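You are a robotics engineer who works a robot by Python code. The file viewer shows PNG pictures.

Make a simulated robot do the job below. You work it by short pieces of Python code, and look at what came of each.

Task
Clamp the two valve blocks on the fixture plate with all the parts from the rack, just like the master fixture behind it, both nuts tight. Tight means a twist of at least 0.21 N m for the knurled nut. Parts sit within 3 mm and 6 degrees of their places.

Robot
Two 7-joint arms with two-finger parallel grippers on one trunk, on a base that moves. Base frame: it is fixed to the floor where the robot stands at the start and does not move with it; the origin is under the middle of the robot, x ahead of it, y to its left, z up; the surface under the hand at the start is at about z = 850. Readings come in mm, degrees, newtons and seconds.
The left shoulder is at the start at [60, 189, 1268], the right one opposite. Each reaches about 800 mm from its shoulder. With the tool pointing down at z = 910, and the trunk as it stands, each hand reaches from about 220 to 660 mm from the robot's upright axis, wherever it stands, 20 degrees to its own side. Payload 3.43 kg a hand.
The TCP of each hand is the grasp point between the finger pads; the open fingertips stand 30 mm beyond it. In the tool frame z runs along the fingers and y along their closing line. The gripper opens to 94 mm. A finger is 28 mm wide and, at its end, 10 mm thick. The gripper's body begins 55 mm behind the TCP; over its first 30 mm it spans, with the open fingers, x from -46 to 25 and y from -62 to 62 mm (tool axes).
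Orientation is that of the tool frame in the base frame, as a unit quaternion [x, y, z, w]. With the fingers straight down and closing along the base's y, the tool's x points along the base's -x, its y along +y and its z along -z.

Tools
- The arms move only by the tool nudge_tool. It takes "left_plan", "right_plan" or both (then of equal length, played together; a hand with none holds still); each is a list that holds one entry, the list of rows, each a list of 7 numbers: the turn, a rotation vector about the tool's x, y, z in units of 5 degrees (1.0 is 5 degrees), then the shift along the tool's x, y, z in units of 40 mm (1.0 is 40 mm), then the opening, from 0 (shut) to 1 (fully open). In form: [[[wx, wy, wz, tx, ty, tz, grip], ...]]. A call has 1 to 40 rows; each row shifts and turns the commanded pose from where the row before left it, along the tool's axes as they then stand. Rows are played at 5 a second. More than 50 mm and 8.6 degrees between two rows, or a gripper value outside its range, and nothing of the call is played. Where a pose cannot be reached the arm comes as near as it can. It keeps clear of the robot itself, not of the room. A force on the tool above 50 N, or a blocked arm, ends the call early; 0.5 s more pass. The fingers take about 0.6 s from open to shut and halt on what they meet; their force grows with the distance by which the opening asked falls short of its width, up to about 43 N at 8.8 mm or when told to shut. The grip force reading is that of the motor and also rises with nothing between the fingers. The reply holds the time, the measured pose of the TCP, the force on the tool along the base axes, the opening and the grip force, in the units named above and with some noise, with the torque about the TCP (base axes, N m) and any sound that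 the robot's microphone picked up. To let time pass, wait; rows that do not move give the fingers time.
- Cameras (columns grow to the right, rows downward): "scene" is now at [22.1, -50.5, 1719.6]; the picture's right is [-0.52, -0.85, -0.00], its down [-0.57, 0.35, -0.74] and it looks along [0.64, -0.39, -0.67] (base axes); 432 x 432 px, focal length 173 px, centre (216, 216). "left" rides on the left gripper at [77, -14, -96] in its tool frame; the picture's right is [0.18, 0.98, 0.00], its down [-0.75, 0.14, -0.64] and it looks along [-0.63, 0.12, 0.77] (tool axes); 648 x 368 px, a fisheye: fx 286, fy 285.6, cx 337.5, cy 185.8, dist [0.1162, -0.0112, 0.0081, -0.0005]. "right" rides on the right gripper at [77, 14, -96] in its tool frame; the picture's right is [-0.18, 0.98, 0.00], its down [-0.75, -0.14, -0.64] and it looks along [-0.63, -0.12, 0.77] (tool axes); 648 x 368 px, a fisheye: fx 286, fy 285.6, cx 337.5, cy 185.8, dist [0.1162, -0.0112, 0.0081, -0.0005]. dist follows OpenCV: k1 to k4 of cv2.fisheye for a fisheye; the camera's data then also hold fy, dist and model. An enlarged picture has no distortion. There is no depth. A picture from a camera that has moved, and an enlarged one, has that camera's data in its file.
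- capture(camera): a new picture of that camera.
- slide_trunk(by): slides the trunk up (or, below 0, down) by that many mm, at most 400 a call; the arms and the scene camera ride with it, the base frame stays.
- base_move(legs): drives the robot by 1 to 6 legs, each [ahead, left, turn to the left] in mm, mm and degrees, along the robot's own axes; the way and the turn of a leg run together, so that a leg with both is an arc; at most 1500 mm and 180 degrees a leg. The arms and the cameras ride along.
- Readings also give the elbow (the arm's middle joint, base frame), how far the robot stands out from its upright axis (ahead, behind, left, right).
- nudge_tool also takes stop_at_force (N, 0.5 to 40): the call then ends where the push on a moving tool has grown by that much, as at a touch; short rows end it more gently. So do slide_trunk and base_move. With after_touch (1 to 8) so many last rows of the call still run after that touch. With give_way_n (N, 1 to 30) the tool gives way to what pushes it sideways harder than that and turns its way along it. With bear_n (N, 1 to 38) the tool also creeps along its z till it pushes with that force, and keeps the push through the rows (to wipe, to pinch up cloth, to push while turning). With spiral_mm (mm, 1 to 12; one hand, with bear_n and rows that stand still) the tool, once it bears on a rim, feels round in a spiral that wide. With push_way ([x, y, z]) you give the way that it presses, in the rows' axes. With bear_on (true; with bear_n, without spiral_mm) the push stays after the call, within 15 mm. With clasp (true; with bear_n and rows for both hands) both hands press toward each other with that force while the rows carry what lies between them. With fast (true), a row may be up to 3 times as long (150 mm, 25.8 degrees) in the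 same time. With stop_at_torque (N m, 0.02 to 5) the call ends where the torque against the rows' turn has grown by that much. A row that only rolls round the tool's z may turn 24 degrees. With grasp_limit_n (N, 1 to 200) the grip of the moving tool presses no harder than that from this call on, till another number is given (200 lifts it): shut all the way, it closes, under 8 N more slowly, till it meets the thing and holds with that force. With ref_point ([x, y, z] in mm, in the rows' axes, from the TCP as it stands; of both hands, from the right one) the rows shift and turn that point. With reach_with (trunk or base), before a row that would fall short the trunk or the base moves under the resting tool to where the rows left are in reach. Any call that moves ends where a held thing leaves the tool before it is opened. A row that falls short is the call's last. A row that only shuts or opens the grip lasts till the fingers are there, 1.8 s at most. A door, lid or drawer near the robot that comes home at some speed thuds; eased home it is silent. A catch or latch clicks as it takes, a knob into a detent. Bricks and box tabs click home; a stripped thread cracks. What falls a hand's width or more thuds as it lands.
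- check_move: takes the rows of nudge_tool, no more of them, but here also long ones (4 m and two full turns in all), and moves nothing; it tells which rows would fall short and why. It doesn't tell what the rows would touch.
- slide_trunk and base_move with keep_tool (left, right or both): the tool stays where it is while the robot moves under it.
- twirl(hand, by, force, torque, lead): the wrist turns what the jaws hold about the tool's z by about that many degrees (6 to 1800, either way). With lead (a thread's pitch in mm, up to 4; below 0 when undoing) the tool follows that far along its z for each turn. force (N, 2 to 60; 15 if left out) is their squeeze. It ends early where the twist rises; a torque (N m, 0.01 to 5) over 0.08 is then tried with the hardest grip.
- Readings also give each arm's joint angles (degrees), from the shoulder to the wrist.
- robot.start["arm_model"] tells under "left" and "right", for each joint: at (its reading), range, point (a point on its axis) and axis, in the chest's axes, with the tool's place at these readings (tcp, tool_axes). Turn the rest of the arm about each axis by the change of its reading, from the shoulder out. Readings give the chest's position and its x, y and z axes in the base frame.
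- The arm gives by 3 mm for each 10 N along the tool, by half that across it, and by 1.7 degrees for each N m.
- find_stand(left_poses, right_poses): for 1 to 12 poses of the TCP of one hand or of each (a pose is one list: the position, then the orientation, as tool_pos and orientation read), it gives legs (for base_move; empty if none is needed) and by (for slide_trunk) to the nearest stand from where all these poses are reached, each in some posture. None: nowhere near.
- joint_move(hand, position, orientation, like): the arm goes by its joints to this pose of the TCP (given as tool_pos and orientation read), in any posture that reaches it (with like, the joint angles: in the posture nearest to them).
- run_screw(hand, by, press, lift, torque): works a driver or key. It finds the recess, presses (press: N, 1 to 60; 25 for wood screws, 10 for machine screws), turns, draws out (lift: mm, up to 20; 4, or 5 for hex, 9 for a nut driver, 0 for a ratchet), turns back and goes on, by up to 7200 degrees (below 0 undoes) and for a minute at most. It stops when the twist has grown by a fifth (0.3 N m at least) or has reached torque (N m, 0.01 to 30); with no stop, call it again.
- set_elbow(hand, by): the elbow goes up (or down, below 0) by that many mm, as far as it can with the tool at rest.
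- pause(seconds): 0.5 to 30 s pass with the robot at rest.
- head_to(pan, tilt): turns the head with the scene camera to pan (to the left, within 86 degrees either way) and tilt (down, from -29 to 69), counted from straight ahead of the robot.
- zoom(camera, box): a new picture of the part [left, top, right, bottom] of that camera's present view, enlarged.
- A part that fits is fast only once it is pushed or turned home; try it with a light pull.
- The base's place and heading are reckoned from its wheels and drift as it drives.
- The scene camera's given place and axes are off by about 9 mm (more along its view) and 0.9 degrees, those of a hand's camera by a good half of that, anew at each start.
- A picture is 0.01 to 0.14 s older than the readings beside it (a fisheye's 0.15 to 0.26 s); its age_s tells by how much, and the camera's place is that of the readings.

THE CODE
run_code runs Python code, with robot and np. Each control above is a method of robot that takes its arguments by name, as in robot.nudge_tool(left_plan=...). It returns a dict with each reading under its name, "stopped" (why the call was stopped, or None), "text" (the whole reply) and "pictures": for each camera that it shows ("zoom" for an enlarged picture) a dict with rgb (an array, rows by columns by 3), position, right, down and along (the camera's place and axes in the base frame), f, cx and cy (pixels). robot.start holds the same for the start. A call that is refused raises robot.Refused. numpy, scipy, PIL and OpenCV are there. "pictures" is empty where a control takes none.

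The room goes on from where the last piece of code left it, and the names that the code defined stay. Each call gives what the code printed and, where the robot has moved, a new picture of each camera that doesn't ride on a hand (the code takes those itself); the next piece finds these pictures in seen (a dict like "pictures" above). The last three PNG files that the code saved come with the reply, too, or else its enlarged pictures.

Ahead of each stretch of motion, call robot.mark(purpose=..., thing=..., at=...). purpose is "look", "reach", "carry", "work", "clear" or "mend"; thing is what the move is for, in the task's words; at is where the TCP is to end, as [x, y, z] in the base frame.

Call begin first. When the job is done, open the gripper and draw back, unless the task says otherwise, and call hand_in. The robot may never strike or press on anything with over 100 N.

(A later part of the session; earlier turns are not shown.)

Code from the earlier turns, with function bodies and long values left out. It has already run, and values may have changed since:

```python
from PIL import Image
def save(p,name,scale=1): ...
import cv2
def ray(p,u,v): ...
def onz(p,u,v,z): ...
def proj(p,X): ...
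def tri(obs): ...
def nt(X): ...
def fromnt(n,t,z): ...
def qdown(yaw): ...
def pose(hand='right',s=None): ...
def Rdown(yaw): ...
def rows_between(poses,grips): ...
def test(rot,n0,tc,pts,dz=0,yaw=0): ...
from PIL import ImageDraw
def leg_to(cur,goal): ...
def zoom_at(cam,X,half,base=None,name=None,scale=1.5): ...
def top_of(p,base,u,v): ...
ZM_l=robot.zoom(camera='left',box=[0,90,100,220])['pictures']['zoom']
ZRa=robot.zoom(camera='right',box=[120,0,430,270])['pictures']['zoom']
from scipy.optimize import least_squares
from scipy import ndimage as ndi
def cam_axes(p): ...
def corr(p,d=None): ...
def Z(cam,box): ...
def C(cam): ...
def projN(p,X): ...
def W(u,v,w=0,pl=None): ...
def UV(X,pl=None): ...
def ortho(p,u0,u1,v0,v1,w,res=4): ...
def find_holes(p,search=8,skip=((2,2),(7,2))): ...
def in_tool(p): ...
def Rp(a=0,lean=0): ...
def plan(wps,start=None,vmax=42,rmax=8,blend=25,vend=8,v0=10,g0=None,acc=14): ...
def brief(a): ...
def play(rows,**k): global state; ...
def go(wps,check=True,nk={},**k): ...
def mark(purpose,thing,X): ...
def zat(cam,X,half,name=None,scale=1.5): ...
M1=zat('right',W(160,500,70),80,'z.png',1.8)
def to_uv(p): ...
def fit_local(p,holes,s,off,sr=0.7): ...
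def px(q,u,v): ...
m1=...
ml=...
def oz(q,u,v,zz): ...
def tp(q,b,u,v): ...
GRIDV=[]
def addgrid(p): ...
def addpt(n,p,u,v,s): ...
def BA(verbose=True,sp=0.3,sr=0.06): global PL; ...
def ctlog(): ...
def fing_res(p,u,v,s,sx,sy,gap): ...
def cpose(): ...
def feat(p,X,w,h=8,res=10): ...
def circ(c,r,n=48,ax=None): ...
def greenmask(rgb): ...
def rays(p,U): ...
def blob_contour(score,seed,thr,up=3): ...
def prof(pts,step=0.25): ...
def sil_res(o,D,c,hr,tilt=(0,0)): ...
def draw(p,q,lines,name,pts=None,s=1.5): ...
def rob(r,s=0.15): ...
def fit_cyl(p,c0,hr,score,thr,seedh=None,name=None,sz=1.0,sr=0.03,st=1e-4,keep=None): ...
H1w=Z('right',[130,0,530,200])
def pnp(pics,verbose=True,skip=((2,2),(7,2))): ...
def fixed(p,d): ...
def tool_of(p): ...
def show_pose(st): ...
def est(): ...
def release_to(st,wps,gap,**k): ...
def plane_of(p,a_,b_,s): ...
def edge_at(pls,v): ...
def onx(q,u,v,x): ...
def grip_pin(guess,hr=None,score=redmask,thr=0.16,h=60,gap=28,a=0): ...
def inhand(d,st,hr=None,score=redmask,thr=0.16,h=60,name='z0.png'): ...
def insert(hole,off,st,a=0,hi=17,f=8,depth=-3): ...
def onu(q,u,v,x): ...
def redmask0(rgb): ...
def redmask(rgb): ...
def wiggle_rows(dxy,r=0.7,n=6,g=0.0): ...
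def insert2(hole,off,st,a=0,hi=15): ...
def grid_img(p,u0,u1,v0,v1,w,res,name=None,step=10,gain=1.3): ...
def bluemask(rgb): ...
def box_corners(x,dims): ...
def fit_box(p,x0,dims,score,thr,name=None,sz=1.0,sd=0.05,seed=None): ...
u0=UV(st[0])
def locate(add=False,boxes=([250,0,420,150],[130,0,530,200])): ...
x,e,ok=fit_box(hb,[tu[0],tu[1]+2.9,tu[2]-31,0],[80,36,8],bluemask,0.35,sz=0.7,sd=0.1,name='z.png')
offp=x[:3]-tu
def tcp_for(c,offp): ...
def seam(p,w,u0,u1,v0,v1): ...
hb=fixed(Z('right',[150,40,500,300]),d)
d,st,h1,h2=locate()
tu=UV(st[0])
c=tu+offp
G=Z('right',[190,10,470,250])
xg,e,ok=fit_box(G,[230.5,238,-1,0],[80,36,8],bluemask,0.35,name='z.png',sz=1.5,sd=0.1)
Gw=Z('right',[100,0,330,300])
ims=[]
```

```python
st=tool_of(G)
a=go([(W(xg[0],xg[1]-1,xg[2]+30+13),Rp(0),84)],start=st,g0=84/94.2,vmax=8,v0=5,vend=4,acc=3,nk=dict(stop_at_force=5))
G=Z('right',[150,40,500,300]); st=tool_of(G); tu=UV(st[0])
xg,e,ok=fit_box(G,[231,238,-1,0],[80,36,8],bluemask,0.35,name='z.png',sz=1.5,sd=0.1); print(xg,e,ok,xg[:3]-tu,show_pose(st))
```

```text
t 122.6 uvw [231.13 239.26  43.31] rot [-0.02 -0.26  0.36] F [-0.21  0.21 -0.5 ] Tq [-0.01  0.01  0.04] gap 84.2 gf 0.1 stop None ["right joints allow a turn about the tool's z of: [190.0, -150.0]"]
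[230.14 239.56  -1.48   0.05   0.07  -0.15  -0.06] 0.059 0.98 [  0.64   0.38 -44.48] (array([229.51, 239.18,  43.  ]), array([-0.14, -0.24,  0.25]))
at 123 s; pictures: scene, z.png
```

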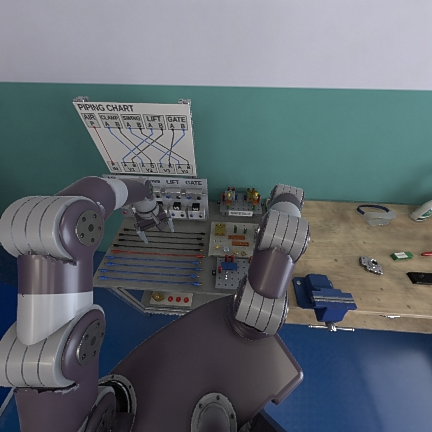

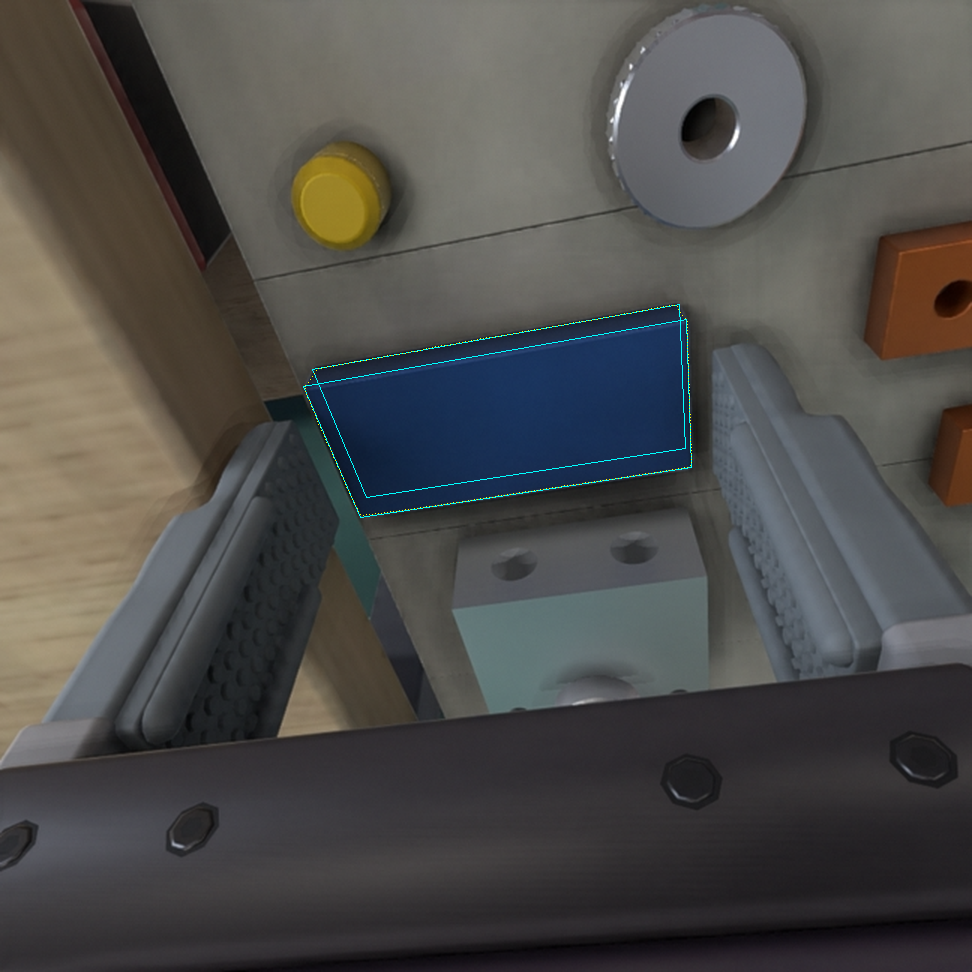

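```python
a=go([(W(xg[0]-0.2,xg[1]-0.4,xg[2]+31.8),Rp(0),84)],start=st,g0=84/94.2,vmax=4,v0=3,vend=3,acc=1,nk=dict(stop_at_force=5))
G=Z('right',[150,40,500,300]); st=tool_of(G); tu=UV(st[0])
xg,e,ok=fit_box(G,[231,238,-1,0],[80,36,8],bluemask,0.35,name='z.png',sz=1.5,sd=0.1); print(xg,e,ok,xg[:3]-tu,show_pose(st))
assert tu[2]-xg[2]<34
a=play([[0,0,0,0,0,0,0.0]])
assert a['right_finger_gap']>77
st=est(); u0=UV(st[0])
mark('carry','blue parallel',W(165,90,32))
a=go([(W(u0[0],u0[1],118),None,0),(W(165,90,112),Rp(0),0)],start=st,blend=30,v0=6,acc=10)
d,st,h1,h2=locate(True); print(show_pose(st)); save(h2,'z2.png',1.5)
hb=fixed(Z('right',[150,40,500,300]),d); tu=UV(st[0])
x,e,ok=fit_box(hb,[tu[0],tu[1],tu[2]-32,0],[80,36,8],bluemask,0.35,sz=1,sd=0.1,name='z.png'); print(x,e,ok,x[:3]-tu)
```

```text
t 124.0 uvw [230.21 239.19  34.41] rot [-0.02 -0.26  0.36] F [ 0.99 -0.29  0.8 ] Tq [-0.04 -0.08 -0.01] gap 84.3 gf 0.0 stop stopped in row 4 (right hand): the force on the tool changed by as much as was asked; the commanded pose now lies on the row's line, as far along as the tool got ["right joints allow a turn about the tool's z of: [190.0, -150.0]", "stopped in row 4 (right hand): the force on the tool changed by as much as was asked; the commanded pose now lies on the row's line, as far along as the tool got"]
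[230.96 237.97   0.18   0.13   0.09  -0.16  -0.06] 0.068 0.95 [ -0.41  -1.4  -34.37] (array([231.37, 239.36,  34.54]), array([ 0.15, -0.15,  0.28]))
Traceback (most recent call last):
  File "code69", line 5, in <module>
    assert tu[2]-xg[2]<34
           ^^^^^^^^^^^^^^
AssertionError
at 124 s; pictures: scene, z.png
```

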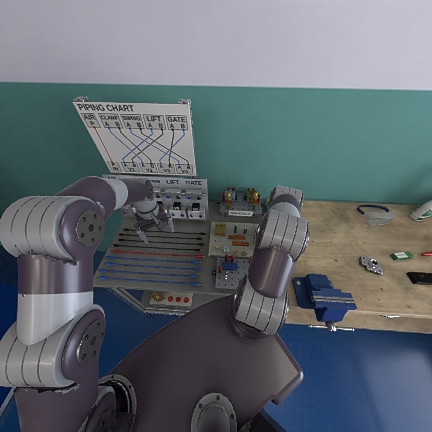

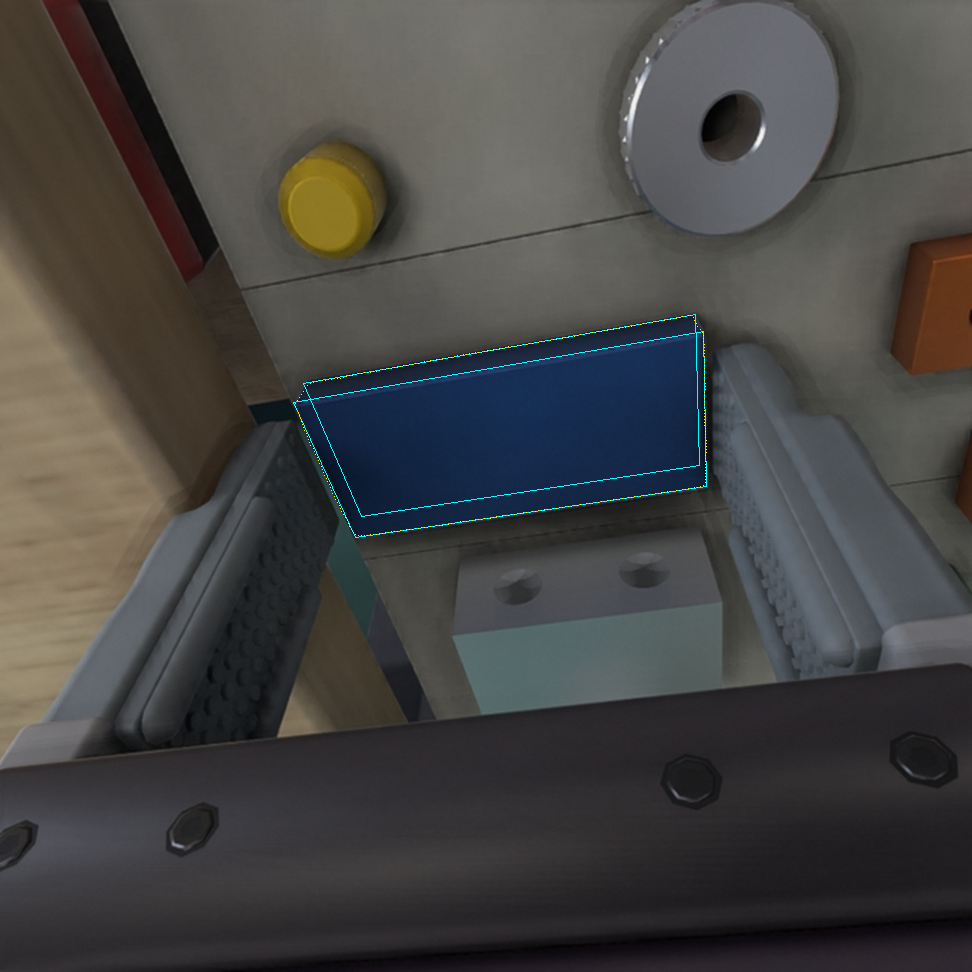

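```python
g=81/94.2
r1=rows_between([st,(W(tu[0]-0.7,tu[1],tu[2]+0.3),st[1]),(W(tu[0]-0.7,tu[1],tu[2]+0.3),st[1]),(W(tu[0]-0.7,tu[1],tu[2]-1.5),st[1]),(W(tu[0]-0.7,tu[1],tu[2]-3),st[1])],[g]*4)
a=play(r1+[[0,0,0,0,0,0,0.0]],stop_at_force=8,after_touch=1)
G=Z('right',[150,40,500,300]); st=tool_of(G); tu=UV(st[0])
xg,e,ok=fit_box(G,[231,238,-1,0],[80,36,8],bluemask,0.35,name='z.png',sz=1.5,sd=0.1); print(xg,e,ok,xg[:3]-tu,show_pose(st))
```

```text
t 125.6 uvw [229.57 238.    32.41] rot [ 0.19 -0.17 -0.26] F [2.27 0.84 2.5 ] Tq [-0.01  0.02  0.02] gap 78.8 gf 42.8 stop None ["right joints allow a turn about the tool's z of: [190.0, -150.0]"]
[230.65 239.7   -0.3    0.36   0.04  -0.08  -0.03] 0.042 0.97 [  0.19   0.04 -32.73] (array([230.46, 239.66,  32.43]), array([ 0.08, -0.3 , -0.15]))
at 126 s; pictures: scene, z.png
```

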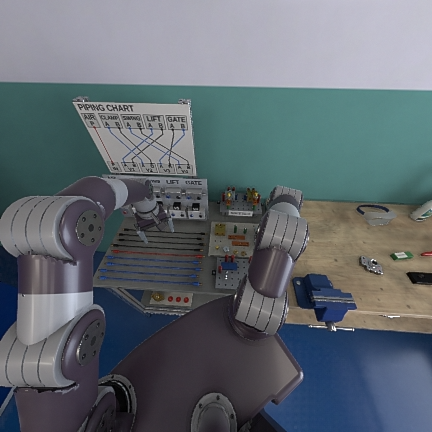

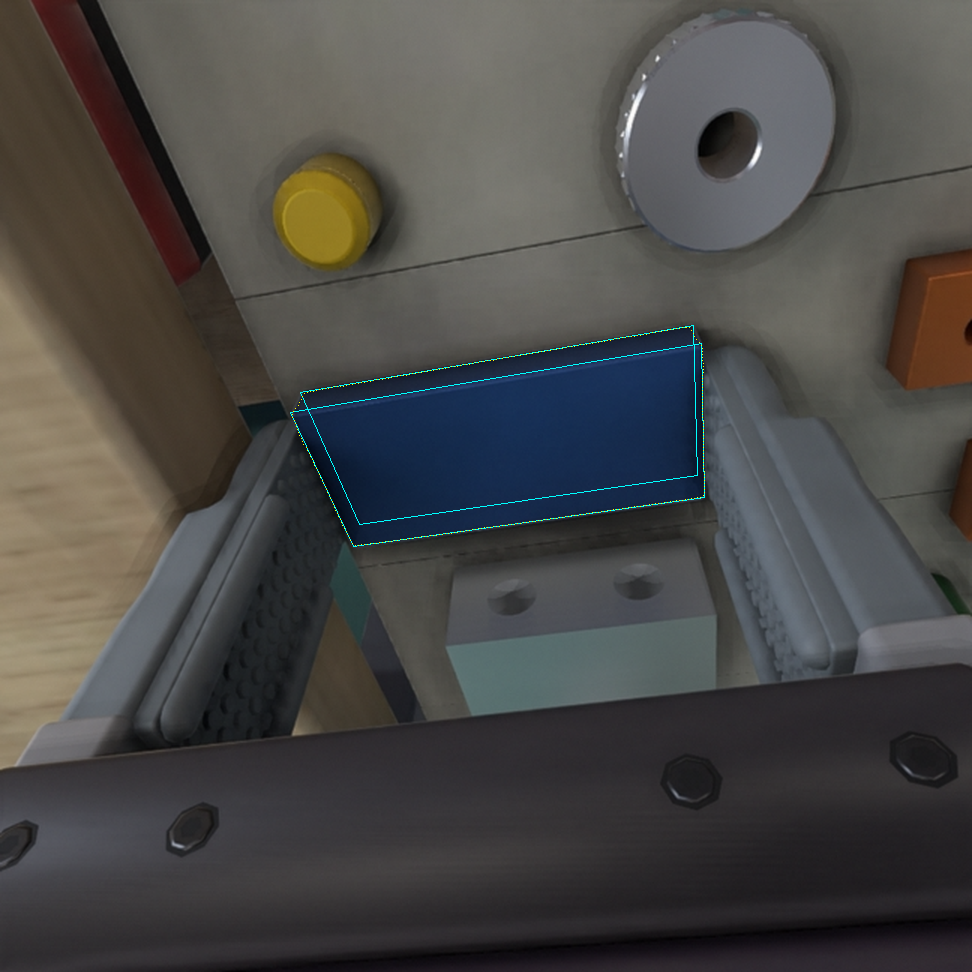

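```python
st=est(); u0=UV(st[0])
mark('carry','blue parallel',W(165,90,32))
a=go([(W(u0[0],u0[1],122),None,0),(W(165,90,116),Rp(0),0),(W(165,90,100),Rp(0),0)],start=st,blend=30,v0=5,acc=9)
d,st,h1,h2=locate(True); print(show_pose(st)); save(h2,'z2.png',1.5)
hb=fixed(Z('right',[150,40,500,300]),d); tu=UV(st[0])
x,e,ok=fit_box(hb,[tu[0],tu[1],tu[2]-32.7,0],[80,36,8],bluemask,0.35,sz=1,sd=0.1,name='z.png'); print(x,e,ok,x[:3]-tu)
```

```text
t 128.3 uvw [165.06  89.39  99.01] rot [-0.24  0.27  0.36] F [ 1.06 -0.92 -1.  ] Tq [-0.02 -0.02  0.03] gap 78.8 gf 42.3 stop None ["right joints allow a turn about the tool's z of: [180.0, -320.0]"]
pnp n [8, 21] d [ 0.12  0.08  0.1  -1.54 -0.14  0.45] rms 0.64
(array([165.3 ,  89.72,  98.75]), array([-0.29,  0.4 ,  0.41]))
[165.23  88.99  66.07  -0.38   0.02  -0.04  -0.01] 0.065 0.94 [ -0.07  -0.73 -32.68]
at 128 s; pictures: scene, z2.png, z.png
```

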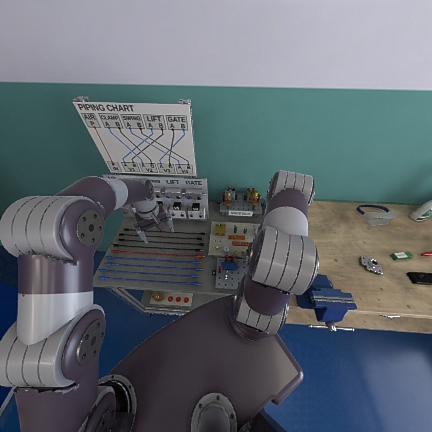

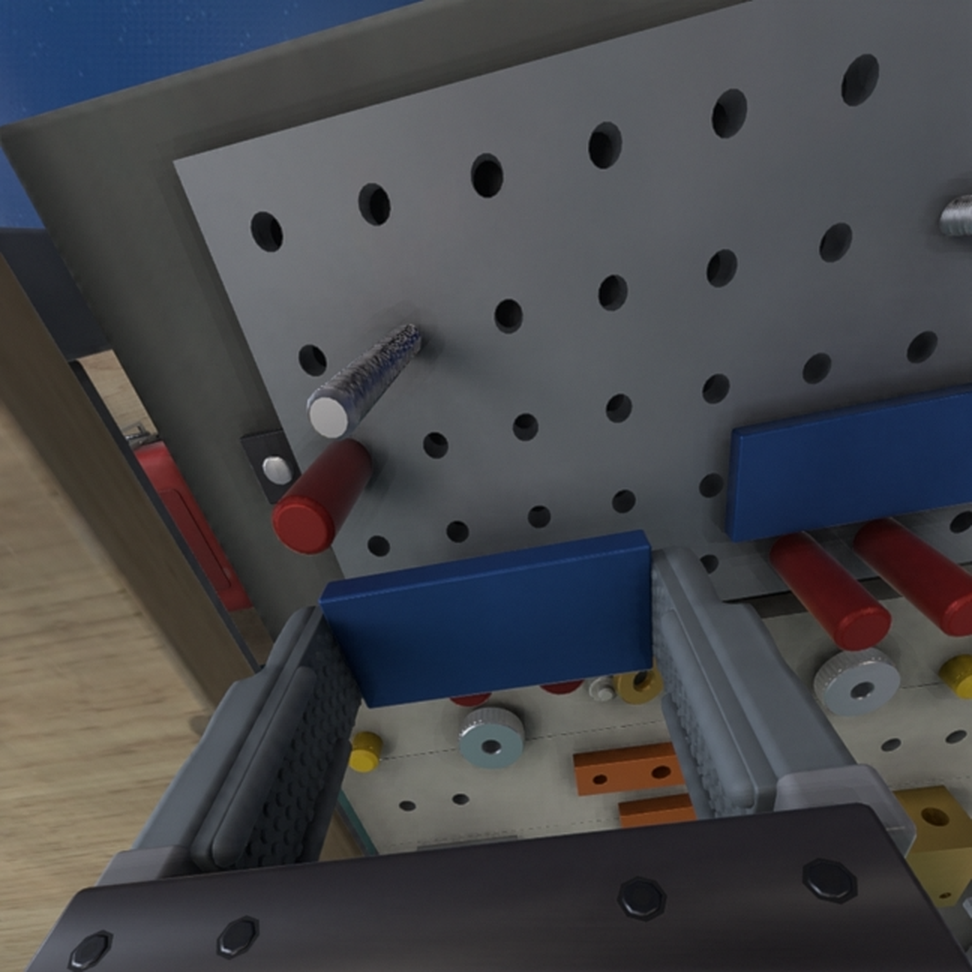

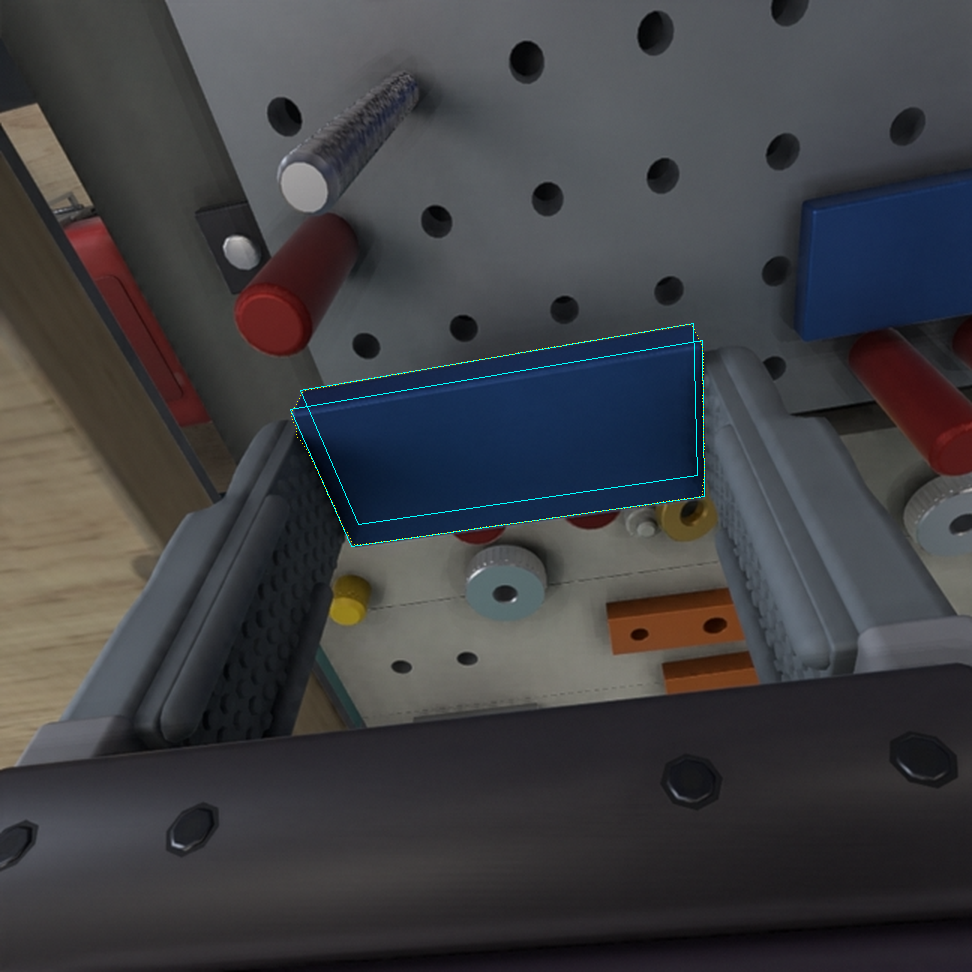

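```python
q=to_uv(corr(hb)); print([onz(q,u/1.5,v/1.5,-1) for u,v in [(401,666),(467,658)]], seam(hb,-1,205,235,194,206))
print('left parallel',fit_box(fixed(Z('right',[420,30,620,230]),d),[45,90,0,0],[80,36,8],bluemask,0.35,sz=0.05,sd=0.1,seed=[70,90,8]))
ot=st[1].inv().apply(W(*x[:3])-st[0])
def held(st): return UV(st[0]+st[1].apply(ot))
def tcp_at(c,R_): return W(*c)-R_.apply(ot)
a=go([(tcp_at((165,90.3,58),Rp()),Rp(0),0),(tcp_at((165,90.3,17.5),Rp()),None,0)],start=st,vmax=12,v0=6,vend=4,acc=5,blend=3,nk=dict(stop_at_force=6))
d,st,h1,h2=locate(); c=held(st); print(c,show_pose(st)[1])
```

```text
[array([244.32, 235.38,  -1.  ]), array([214.52, 235.64,  -1.  ])] 198.4
left parallel (array([44.12, 90.79,  0.02, -0.11,  0.22, -0.1 ,  0.13]), 0.101, 0.93)
t 130.7 uvw [166.55  91.01  51.41] rot [ 0.15 -0.06 -0.11] F [ 0.5   0.49 -0.8 ] Tq [-0.02 -0.01  0.  ] gap 78.8 gf 42.7 stop None ["right joints allow a turn about the tool's z of: [180.0, -320.0]"]
pnp n [4, 13] d [ 0.08  0.02  0.07 -0.17 -1.21 -1.47] rms 0.65
[165.98  89.97  19.4 ] [ 0.08  0.06 -0.18]
at 131 s; pictures: scene, 332_zoom.png, 335_zoom.png, 336_zoom.png
```

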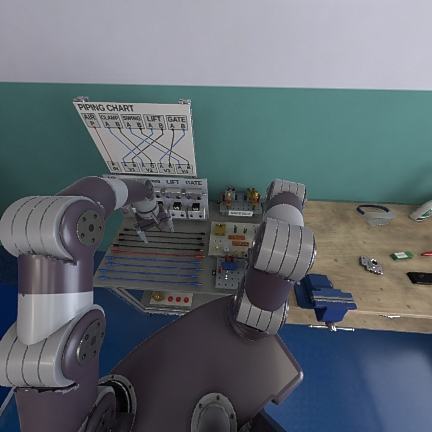

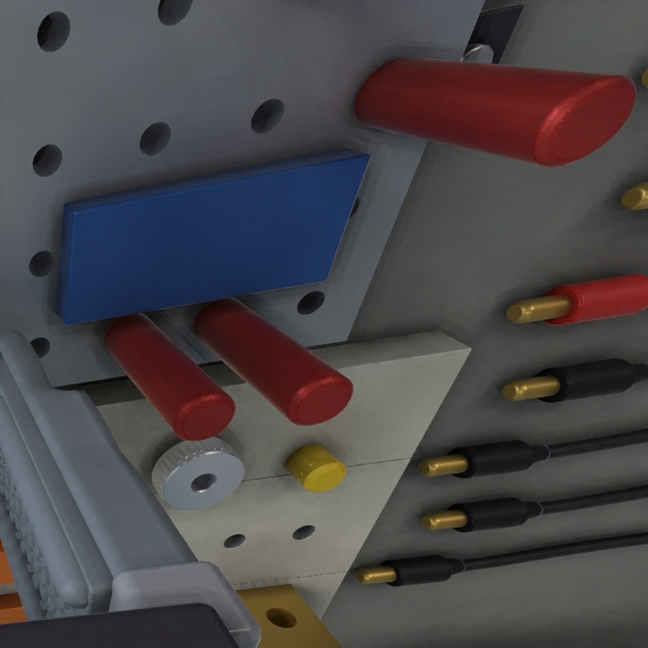

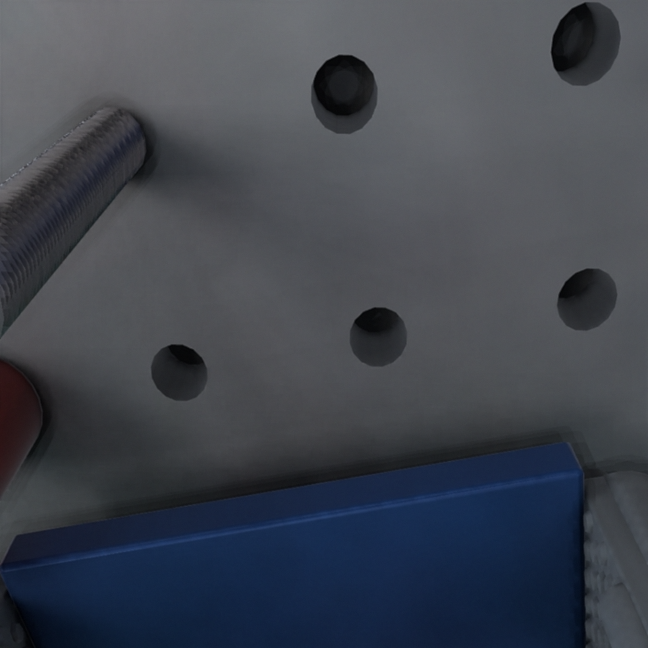

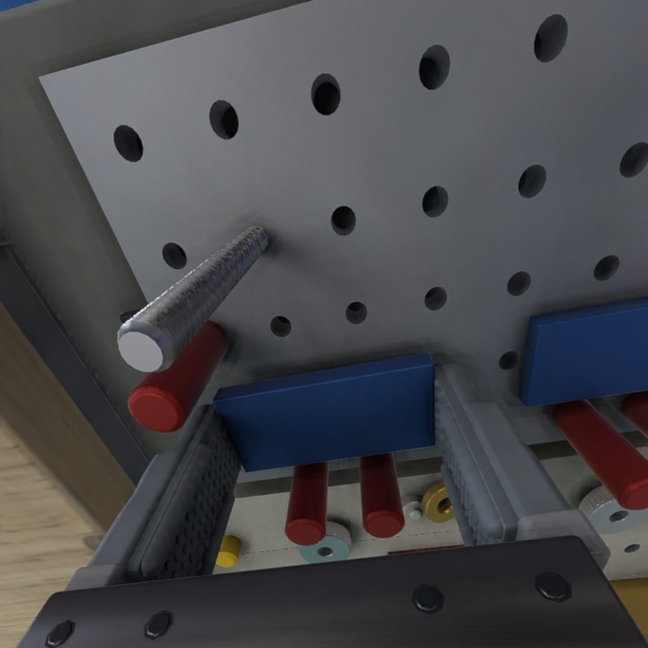

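```python
e=st[1].inv().apply(W(165,90.3,0)-W(c[0],c[1],0))
rows=wiggle_rows(e[:2],r=0.7,n=5); rows[0][5]=3/40; rows+=[[0,0,0,0,0,0,0.0]]*2
play(rows,bear_n=8)
d,st,h1,h2=locate(); tu=UV(st[0]); c=held(st); print(c,show_pose(st)[1])
hb=fixed(Z('right',[150,40,500,300]),d)
print(fit_box(hb,[c[0],c[1],c[2],0],[80,36,8],bluemask,0.35,sz=0.7,sd=0.1,name='z.png'))
```

```text
t 133.1 uvw [166.06  91.79  34.41] rot [ 0.09 -0.21 -0.11] F [-0.08 -1.06  7.9 ] Tq [ 0.02  0.11 -0.01] gap 78.8 gf 43.2 stop None ["right joints allow a turn about the tool's z of: [180.0, -320.0]"]
pnp n [3, 13] d [-0.04  0.08 -0.   -0.43 -1.46  1.15] rms 0.81
[165.05  90.21   0.6 ] [ 0.09 -0.14 -0.16]
(array([165.04,  90.39,   0.51,   0.36,   0.01,  -0.03,  -0.01]), 0.056, 0.96)
at 133 s; pictures: scene, z.png
```

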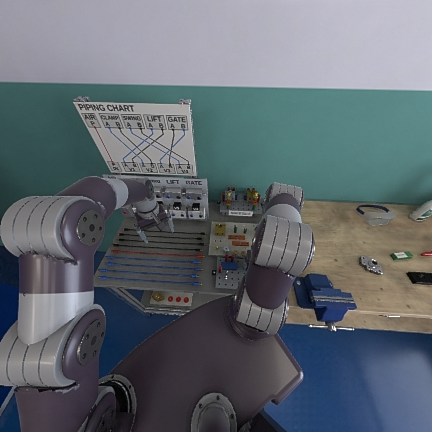

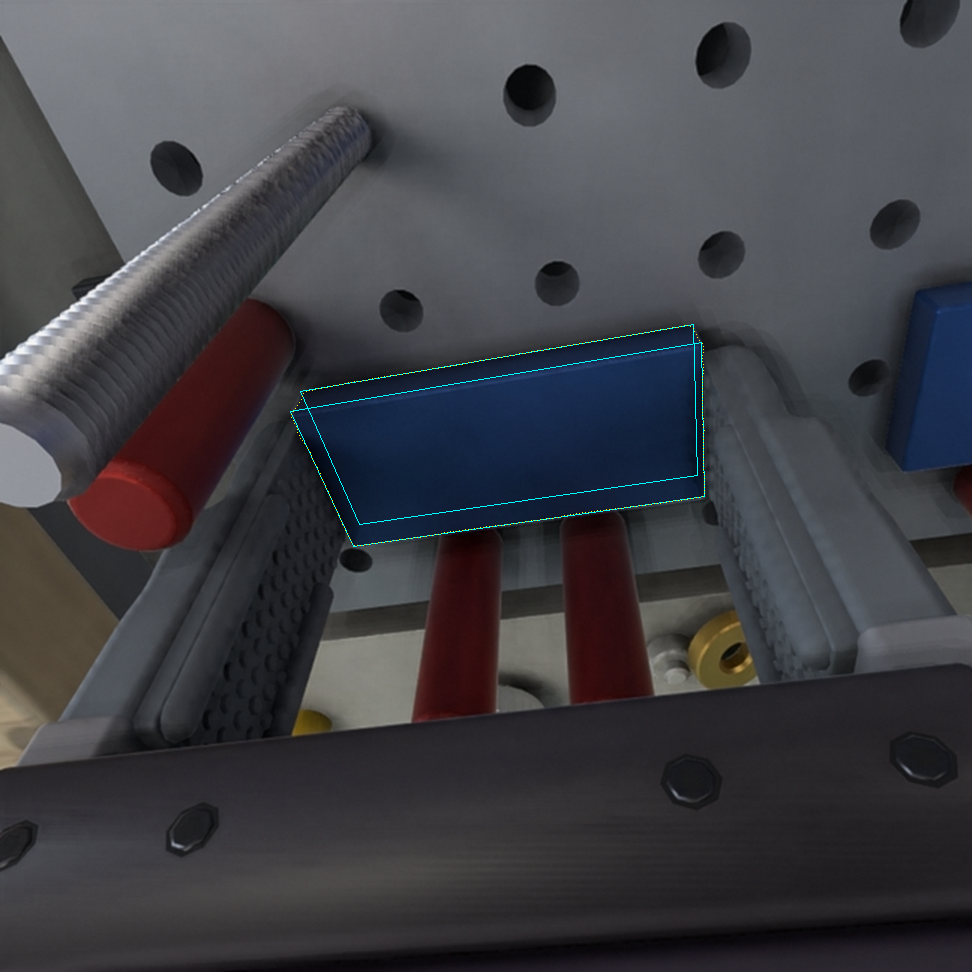

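```python
mark('reach','silver valve block',W(221,307,38))
a=release_to(st,[(W(tu[0],tu[1],114),None,87),(W(217,285,104),None,76),(W(221,307,78),Rp(0),74)],87,blend=22)
def fit_edges(p,x0,model,prior,name=None,wins=(4,2,1),mm_s=0.15,gain=1.3):
    """model(x)->list of polylines (n,3); searches the strongest gradient across each."""
    q=to_uv(corr(p)); img=cv2.GaussianBlur(np.log(p['rgb'].astype(np.float32)+20),(0,0),0.9); x=np.array(x0,float)
    for win in wins:
        Ls=model(x); P3=np.vstack(Ls); Us=[projN(q,L) for L in Ls]; U=np.vstack(Us)
        Tn=np.vstack([np.gradient(u_,axis=0) for u_ in Us]); Nn=np.c_[-Tn[:,1],Tn[:,0]]; Nn/=np.linalg.norm(Nn,axis=1)[:,None]+1e-9
        mm=np.mean((P3-q['position'])@q['along'])/q['f']; ss=np.arange(-win/mm,win/mm,0.25)
        G_=(U[:,None,:]+ss[None,:,None]*Nn[:,None,:]).astype(np.float32)
        V=np.stack([ndi.map_coordinates(img[...,k],[G_[...,1],G_[...,0]],order=1,mode='nearest') for k in range(3)],-1)
        gr=np.linalg.norm(V[:,4:]-V[:,:-4],axis=2); k=gr.argmax(1); E=U+ss[k+2][:,None]*Nn
        okk=(gr.max(1)>0.025)&(U.min(1)>3)&(U.max(1)<644)
        g=lambda x: (((projN(q,np.vstack(model(x)))-E)*Nn).sum(1)*mm)[okk]
        s=max(mm_s,win/8)
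        x=least_squares(lambda x: np.r_[rob(g(x),s)*(s/mm_s)**.5/np.sqrt(okk.sum()/60),(x-x0)/np.array(prior)],x).x
    r_=g(x)
    if name:
        im=Image.fromarray(np.clip(p['rgb']*gain,0,255).astype(np.uint8)).resize((972,972),Image.LANCZOS); dr=ImageDraw.Draw(im)
        for u_ in (projN(q,np.vstack(model(x)))+.5)*1.5-.5: dr.ellipse([u_[0]-1,u_[1]-1,u_[0]+1,u_[1]+1],fill='red')
        im.save(name)
    return x,round(float(np.median(np.abs(r_))),3),round(float(np.mean(np.abs(r_)<0.3)),2)
def seg(a_,b_,n=20,m=0.06): return np.array(a_)+np.linspace(m,1-m,n)[:,None]*(np.array(b_)-np.array(a_))
def block_model(h,full=True):
    def m(x):
        Cn=box_corners(x,[60+x[4],56+x[5],h+x[6]])
        L=[seg(Cn[0],Cn[1]),seg(Cn[4],Cn[5]),seg(Cn[0],Cn[4],10),seg(Cn[1],Cn[5],10)]
        if full: L+=[seg(Cn[4],Cn[7]),seg(Cn[5],Cn[6]),seg(Cn[7],Cn[7]*.7+Cn[6]*.3,8),seg(Cn[6],Cn[6]*.7+Cn[7]*.3,8)]
        return L
    return m
G=Z('right',[220,30,440,250]); print(show_pose(cpose()))
print(fit_edges(G,[221,302,-1,0,0,0,0],block_model(28),[5,5,1,3,.3,1,1],name='z.png'))
```

```text
t 136.2 uvw [221.85 307.33  75.91] rot [ 0.26 -0.02 -0.11] F [-0.36 -0.35 -0.2 ] Tq [-0.02  0.02 -0.01] gap 74.3 gf 0.2 stop None ["right joints allow a turn about the tool's z of: [180.0, -150.0]"]
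(array([220.97, 308.94,  76.62]), array([ 0.28,  0.04, -0.19]))
(array([219.71, 302.31,  -1.9 ,   0.  ,  -0.52,   3.03,   0.36]), 0.065, 0.79)
at 136 s; pictures: scene, z.png
```

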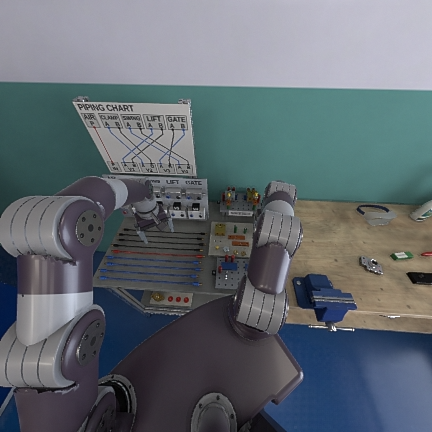

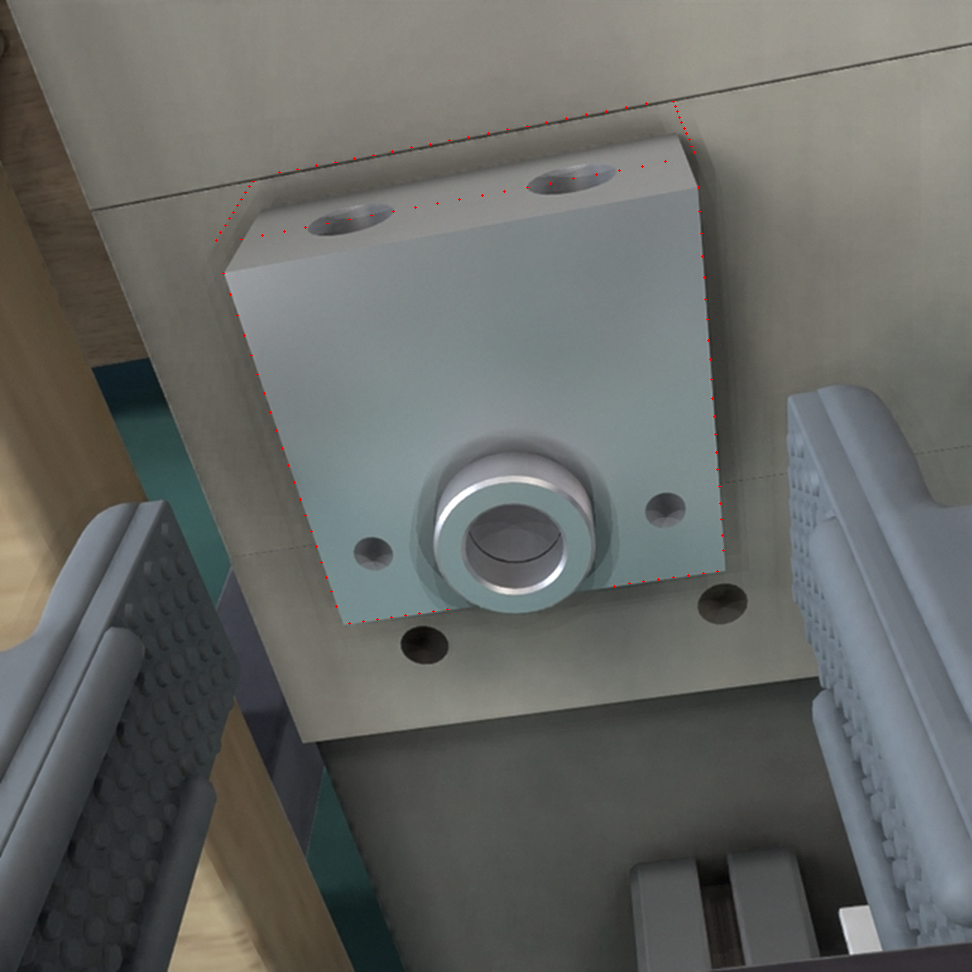

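```python
def fit_corners(p,x0,dims,cs,prior,s=1.5):
    q=to_uv(corr(p)); idx=list(cs); U=(np.array(list(cs.values()))+.5)/s-.5; x0=np.r_[x0,0,0,0]
    o=least_squares(lambda x: np.r_[((projN(q,box_corners(x,np.array(dims)+x[4:])[idx])-U)/0.8).ravel(),(x-x0)/np.array(prior)],x0); return o.x,np.abs(o.fun).max()
x,e=fit_corners(G,[221,304,-1,0],[60,56,28],{0:(675,135),1:(259,212),4:(698,187),5:(226,272),6:(343,624),7:(725,571)},[9,9,1.5,5,.05,2,2]); print(x,e)
xb,e,ok=fit_edges(G,x,block_model(28),[5,5,1,3,.05,1,1],name='z.png',wins=(1,0.7)); print(xb,e,ok)
```

```text
[219.91 305.11  -0.22  -0.06   0.     0.31  -3.43] 1.7139685312428408
[219.86 304.79   1.19   0.03   0.01   0.12  -4.18] 0.039 1.0
at 136 s; pictures: z.png
```

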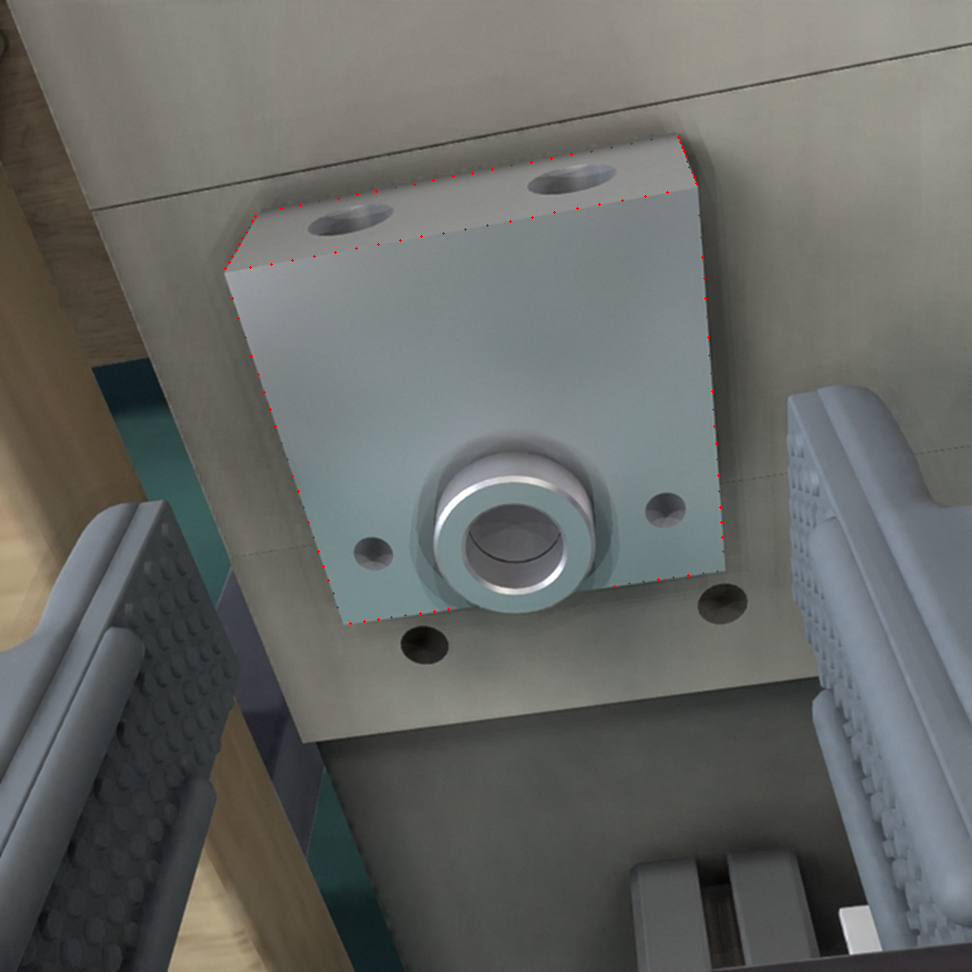

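```python
st=tool_of(G)
rows=plan([(W(xb[0],xb[1]+5,xb[2]+37),Rp(0),70)],start=st,vmax=16,v0=8,vend=5,acc=6)+[[0,0,0,0,0,0,0.0]]
a=play(rows)
assert 57<a['right_finger_gap']<61
G2=Z('right',[190,40,470,290]); st=tool_of(G2); tu=UV(st[0])
x2,e,ok=fit_edges(G2,[tu[0],tu[1]-5,tu[2]-37,0,0,0,0],block_model(24,False),[3,3,2,1,.05,.05,.1],name='z0.png',wins=(2,1)); print(x2,e,ok,x2[:3]-tu)
st=est(); u0=UV(st[0])
mark('carry','silver valve block',W(38,89,46))
a=go([(W(u0[0],u0[1],122),None,0),(W(42,90,120),Rp(0),0)],start=st,blend=35,v0=5,acc=9,vmax=36)
d,st,h1,h2=locate(True); print(show_pose(st)); save(h2,'z2.png',1.5)
hb=fixed(Z('right',[190,40,470,290]),d); save(hb,'z.png',1.5)
```

```text
t 138.3 uvw [220.09 307.83  38.71] rot [ 0.04 -0.11  0.36] F [-0.43 -0.42 -0.4 ] Tq [ 0.05 -0.01 -0.01] gap 59.4 gf 42.3 stop None ["right joints allow a turn about the tool's z of: [180.0, -150.0]"]
[220.54 302.04   1.35  -0.07  -0.01   0.     0.1 ] 0.052 1.0 [ -0.03  -5.59 -38.24]
t 141.6 uvw [ 43.52  92.32 118.21] rot [-0.24  0.27 -0.11] F [ 0.28 -0.28 -2.  ] Tq [ 0.01 -0.   -0.01] gap 59.4 gf 43.0 stop None ["right joints allow a turn about the tool's z of: [160.0, -180.0]"]
pnp n [4, 18] d [ 0.   -0.06 -0.08 -0.69 -2.07  0.4 ] rms 0.63
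(array([ 43.23,  91.95, 117.94]), array([-0.12,  0.15, -0.17]))
at 142 s; pictures: scene, z0.png, z2.png, z.png
```

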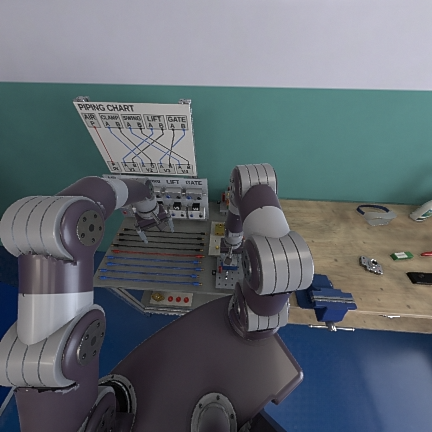

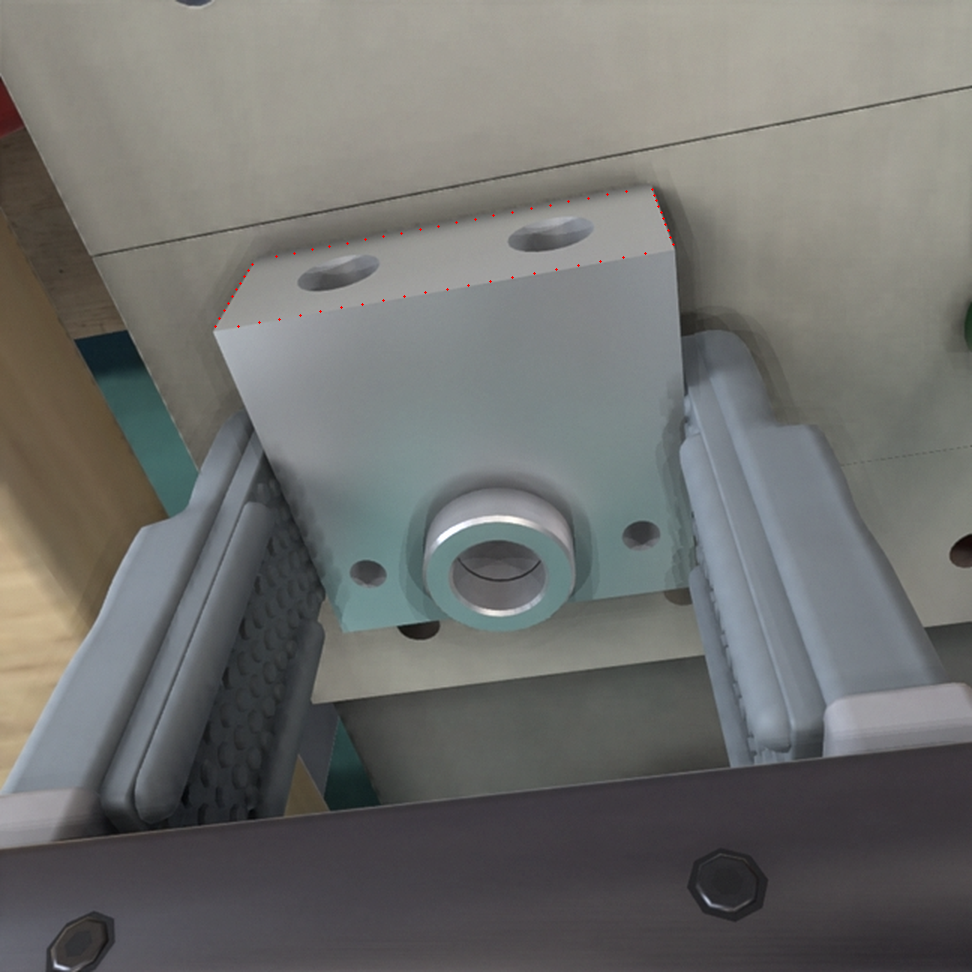

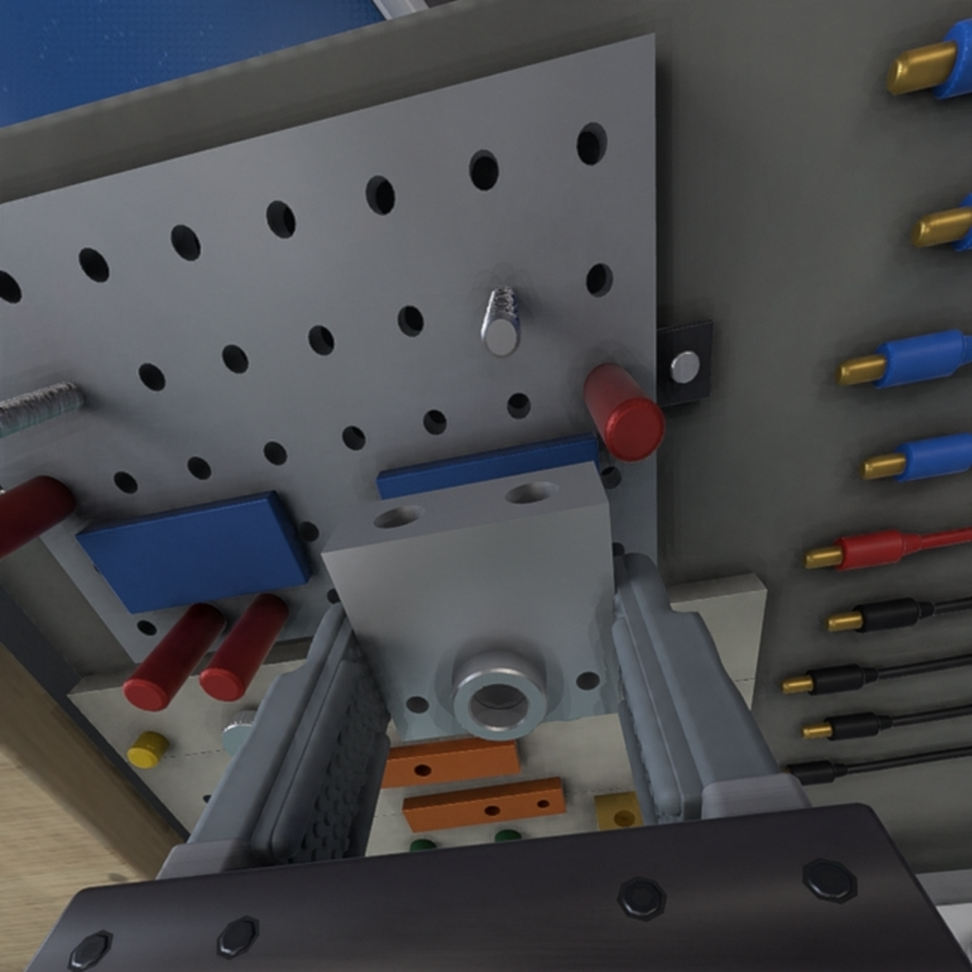

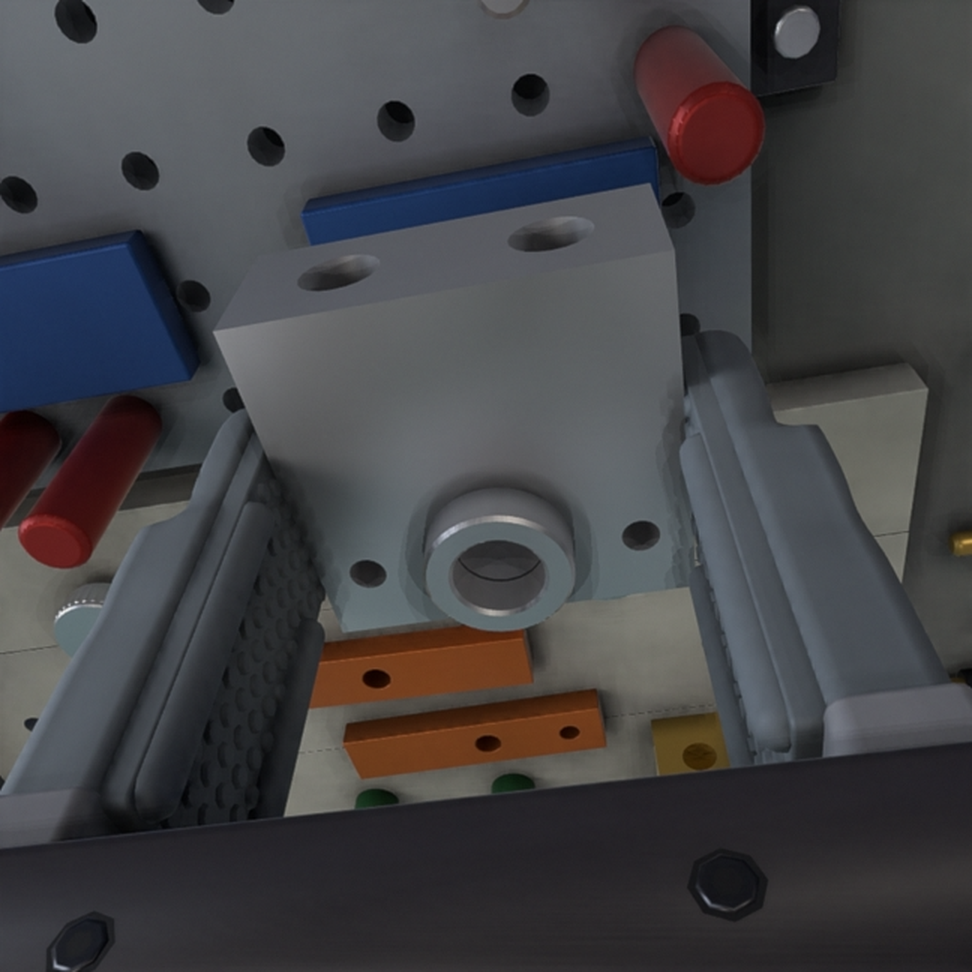

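```python
def overlay(p,q,boxes,circs=(),s=1.0):
    n=p['rgb'].shape[0]; im=Image.fromarray(np.clip(p['rgb']*1.3,0,255).astype(np.uint8)).resize((int(n*s),int(n*s)),Image.LANCZOS); dr=ImageDraw.Draw(im)
    for x_,dims in boxes:
        U=(projN(q,box_corners(np.array(x_,float),dims))+.5)*s-.5
        for i,j in [(0,1),(1,2),(2,3),(3,0),(4,5),(5,6),(6,7),(7,4),(0,4),(1,5),(2,6),(3,7)]: dr.line([tuple(U[i]),tuple(U[j])],fill='cyan')
    for c_,r_ in circs:
        U=(projN(q,circ(c_,r_))+.5)*s-.5; dr.line([tuple(u) for u in U]+[tuple(U[0])],fill='magenta')
    return im
overlay(M1,m1,[([165,90,0,0],[80,36,8]),([172,84,8,0],[60,56,36]),([180,34,44,0],[22,92,10])],[([210,60,55.8],6.5),([150,120,55.8],6.5),([180,0,0],9),([120,90,0],4.2),([120,60,0],4.2)],1.8).save('z.png')
overlay(ZM_l,ml,[([45,90,0,0],[80,36,8]),([38,84,8,0],[60,56,24]),([30,34,32,0],[22,92,10])],[([0,60,55.8],6.5),([30,120,55.8],6.5),([30,0,0],9)],1.7).save('z2.png')
LZ=Z('left',[0,0,60,130]); save(LZ,'z3.png',1.3)
```

```text
at 142 s; pictures: z.png, z2.png, z3.png
```

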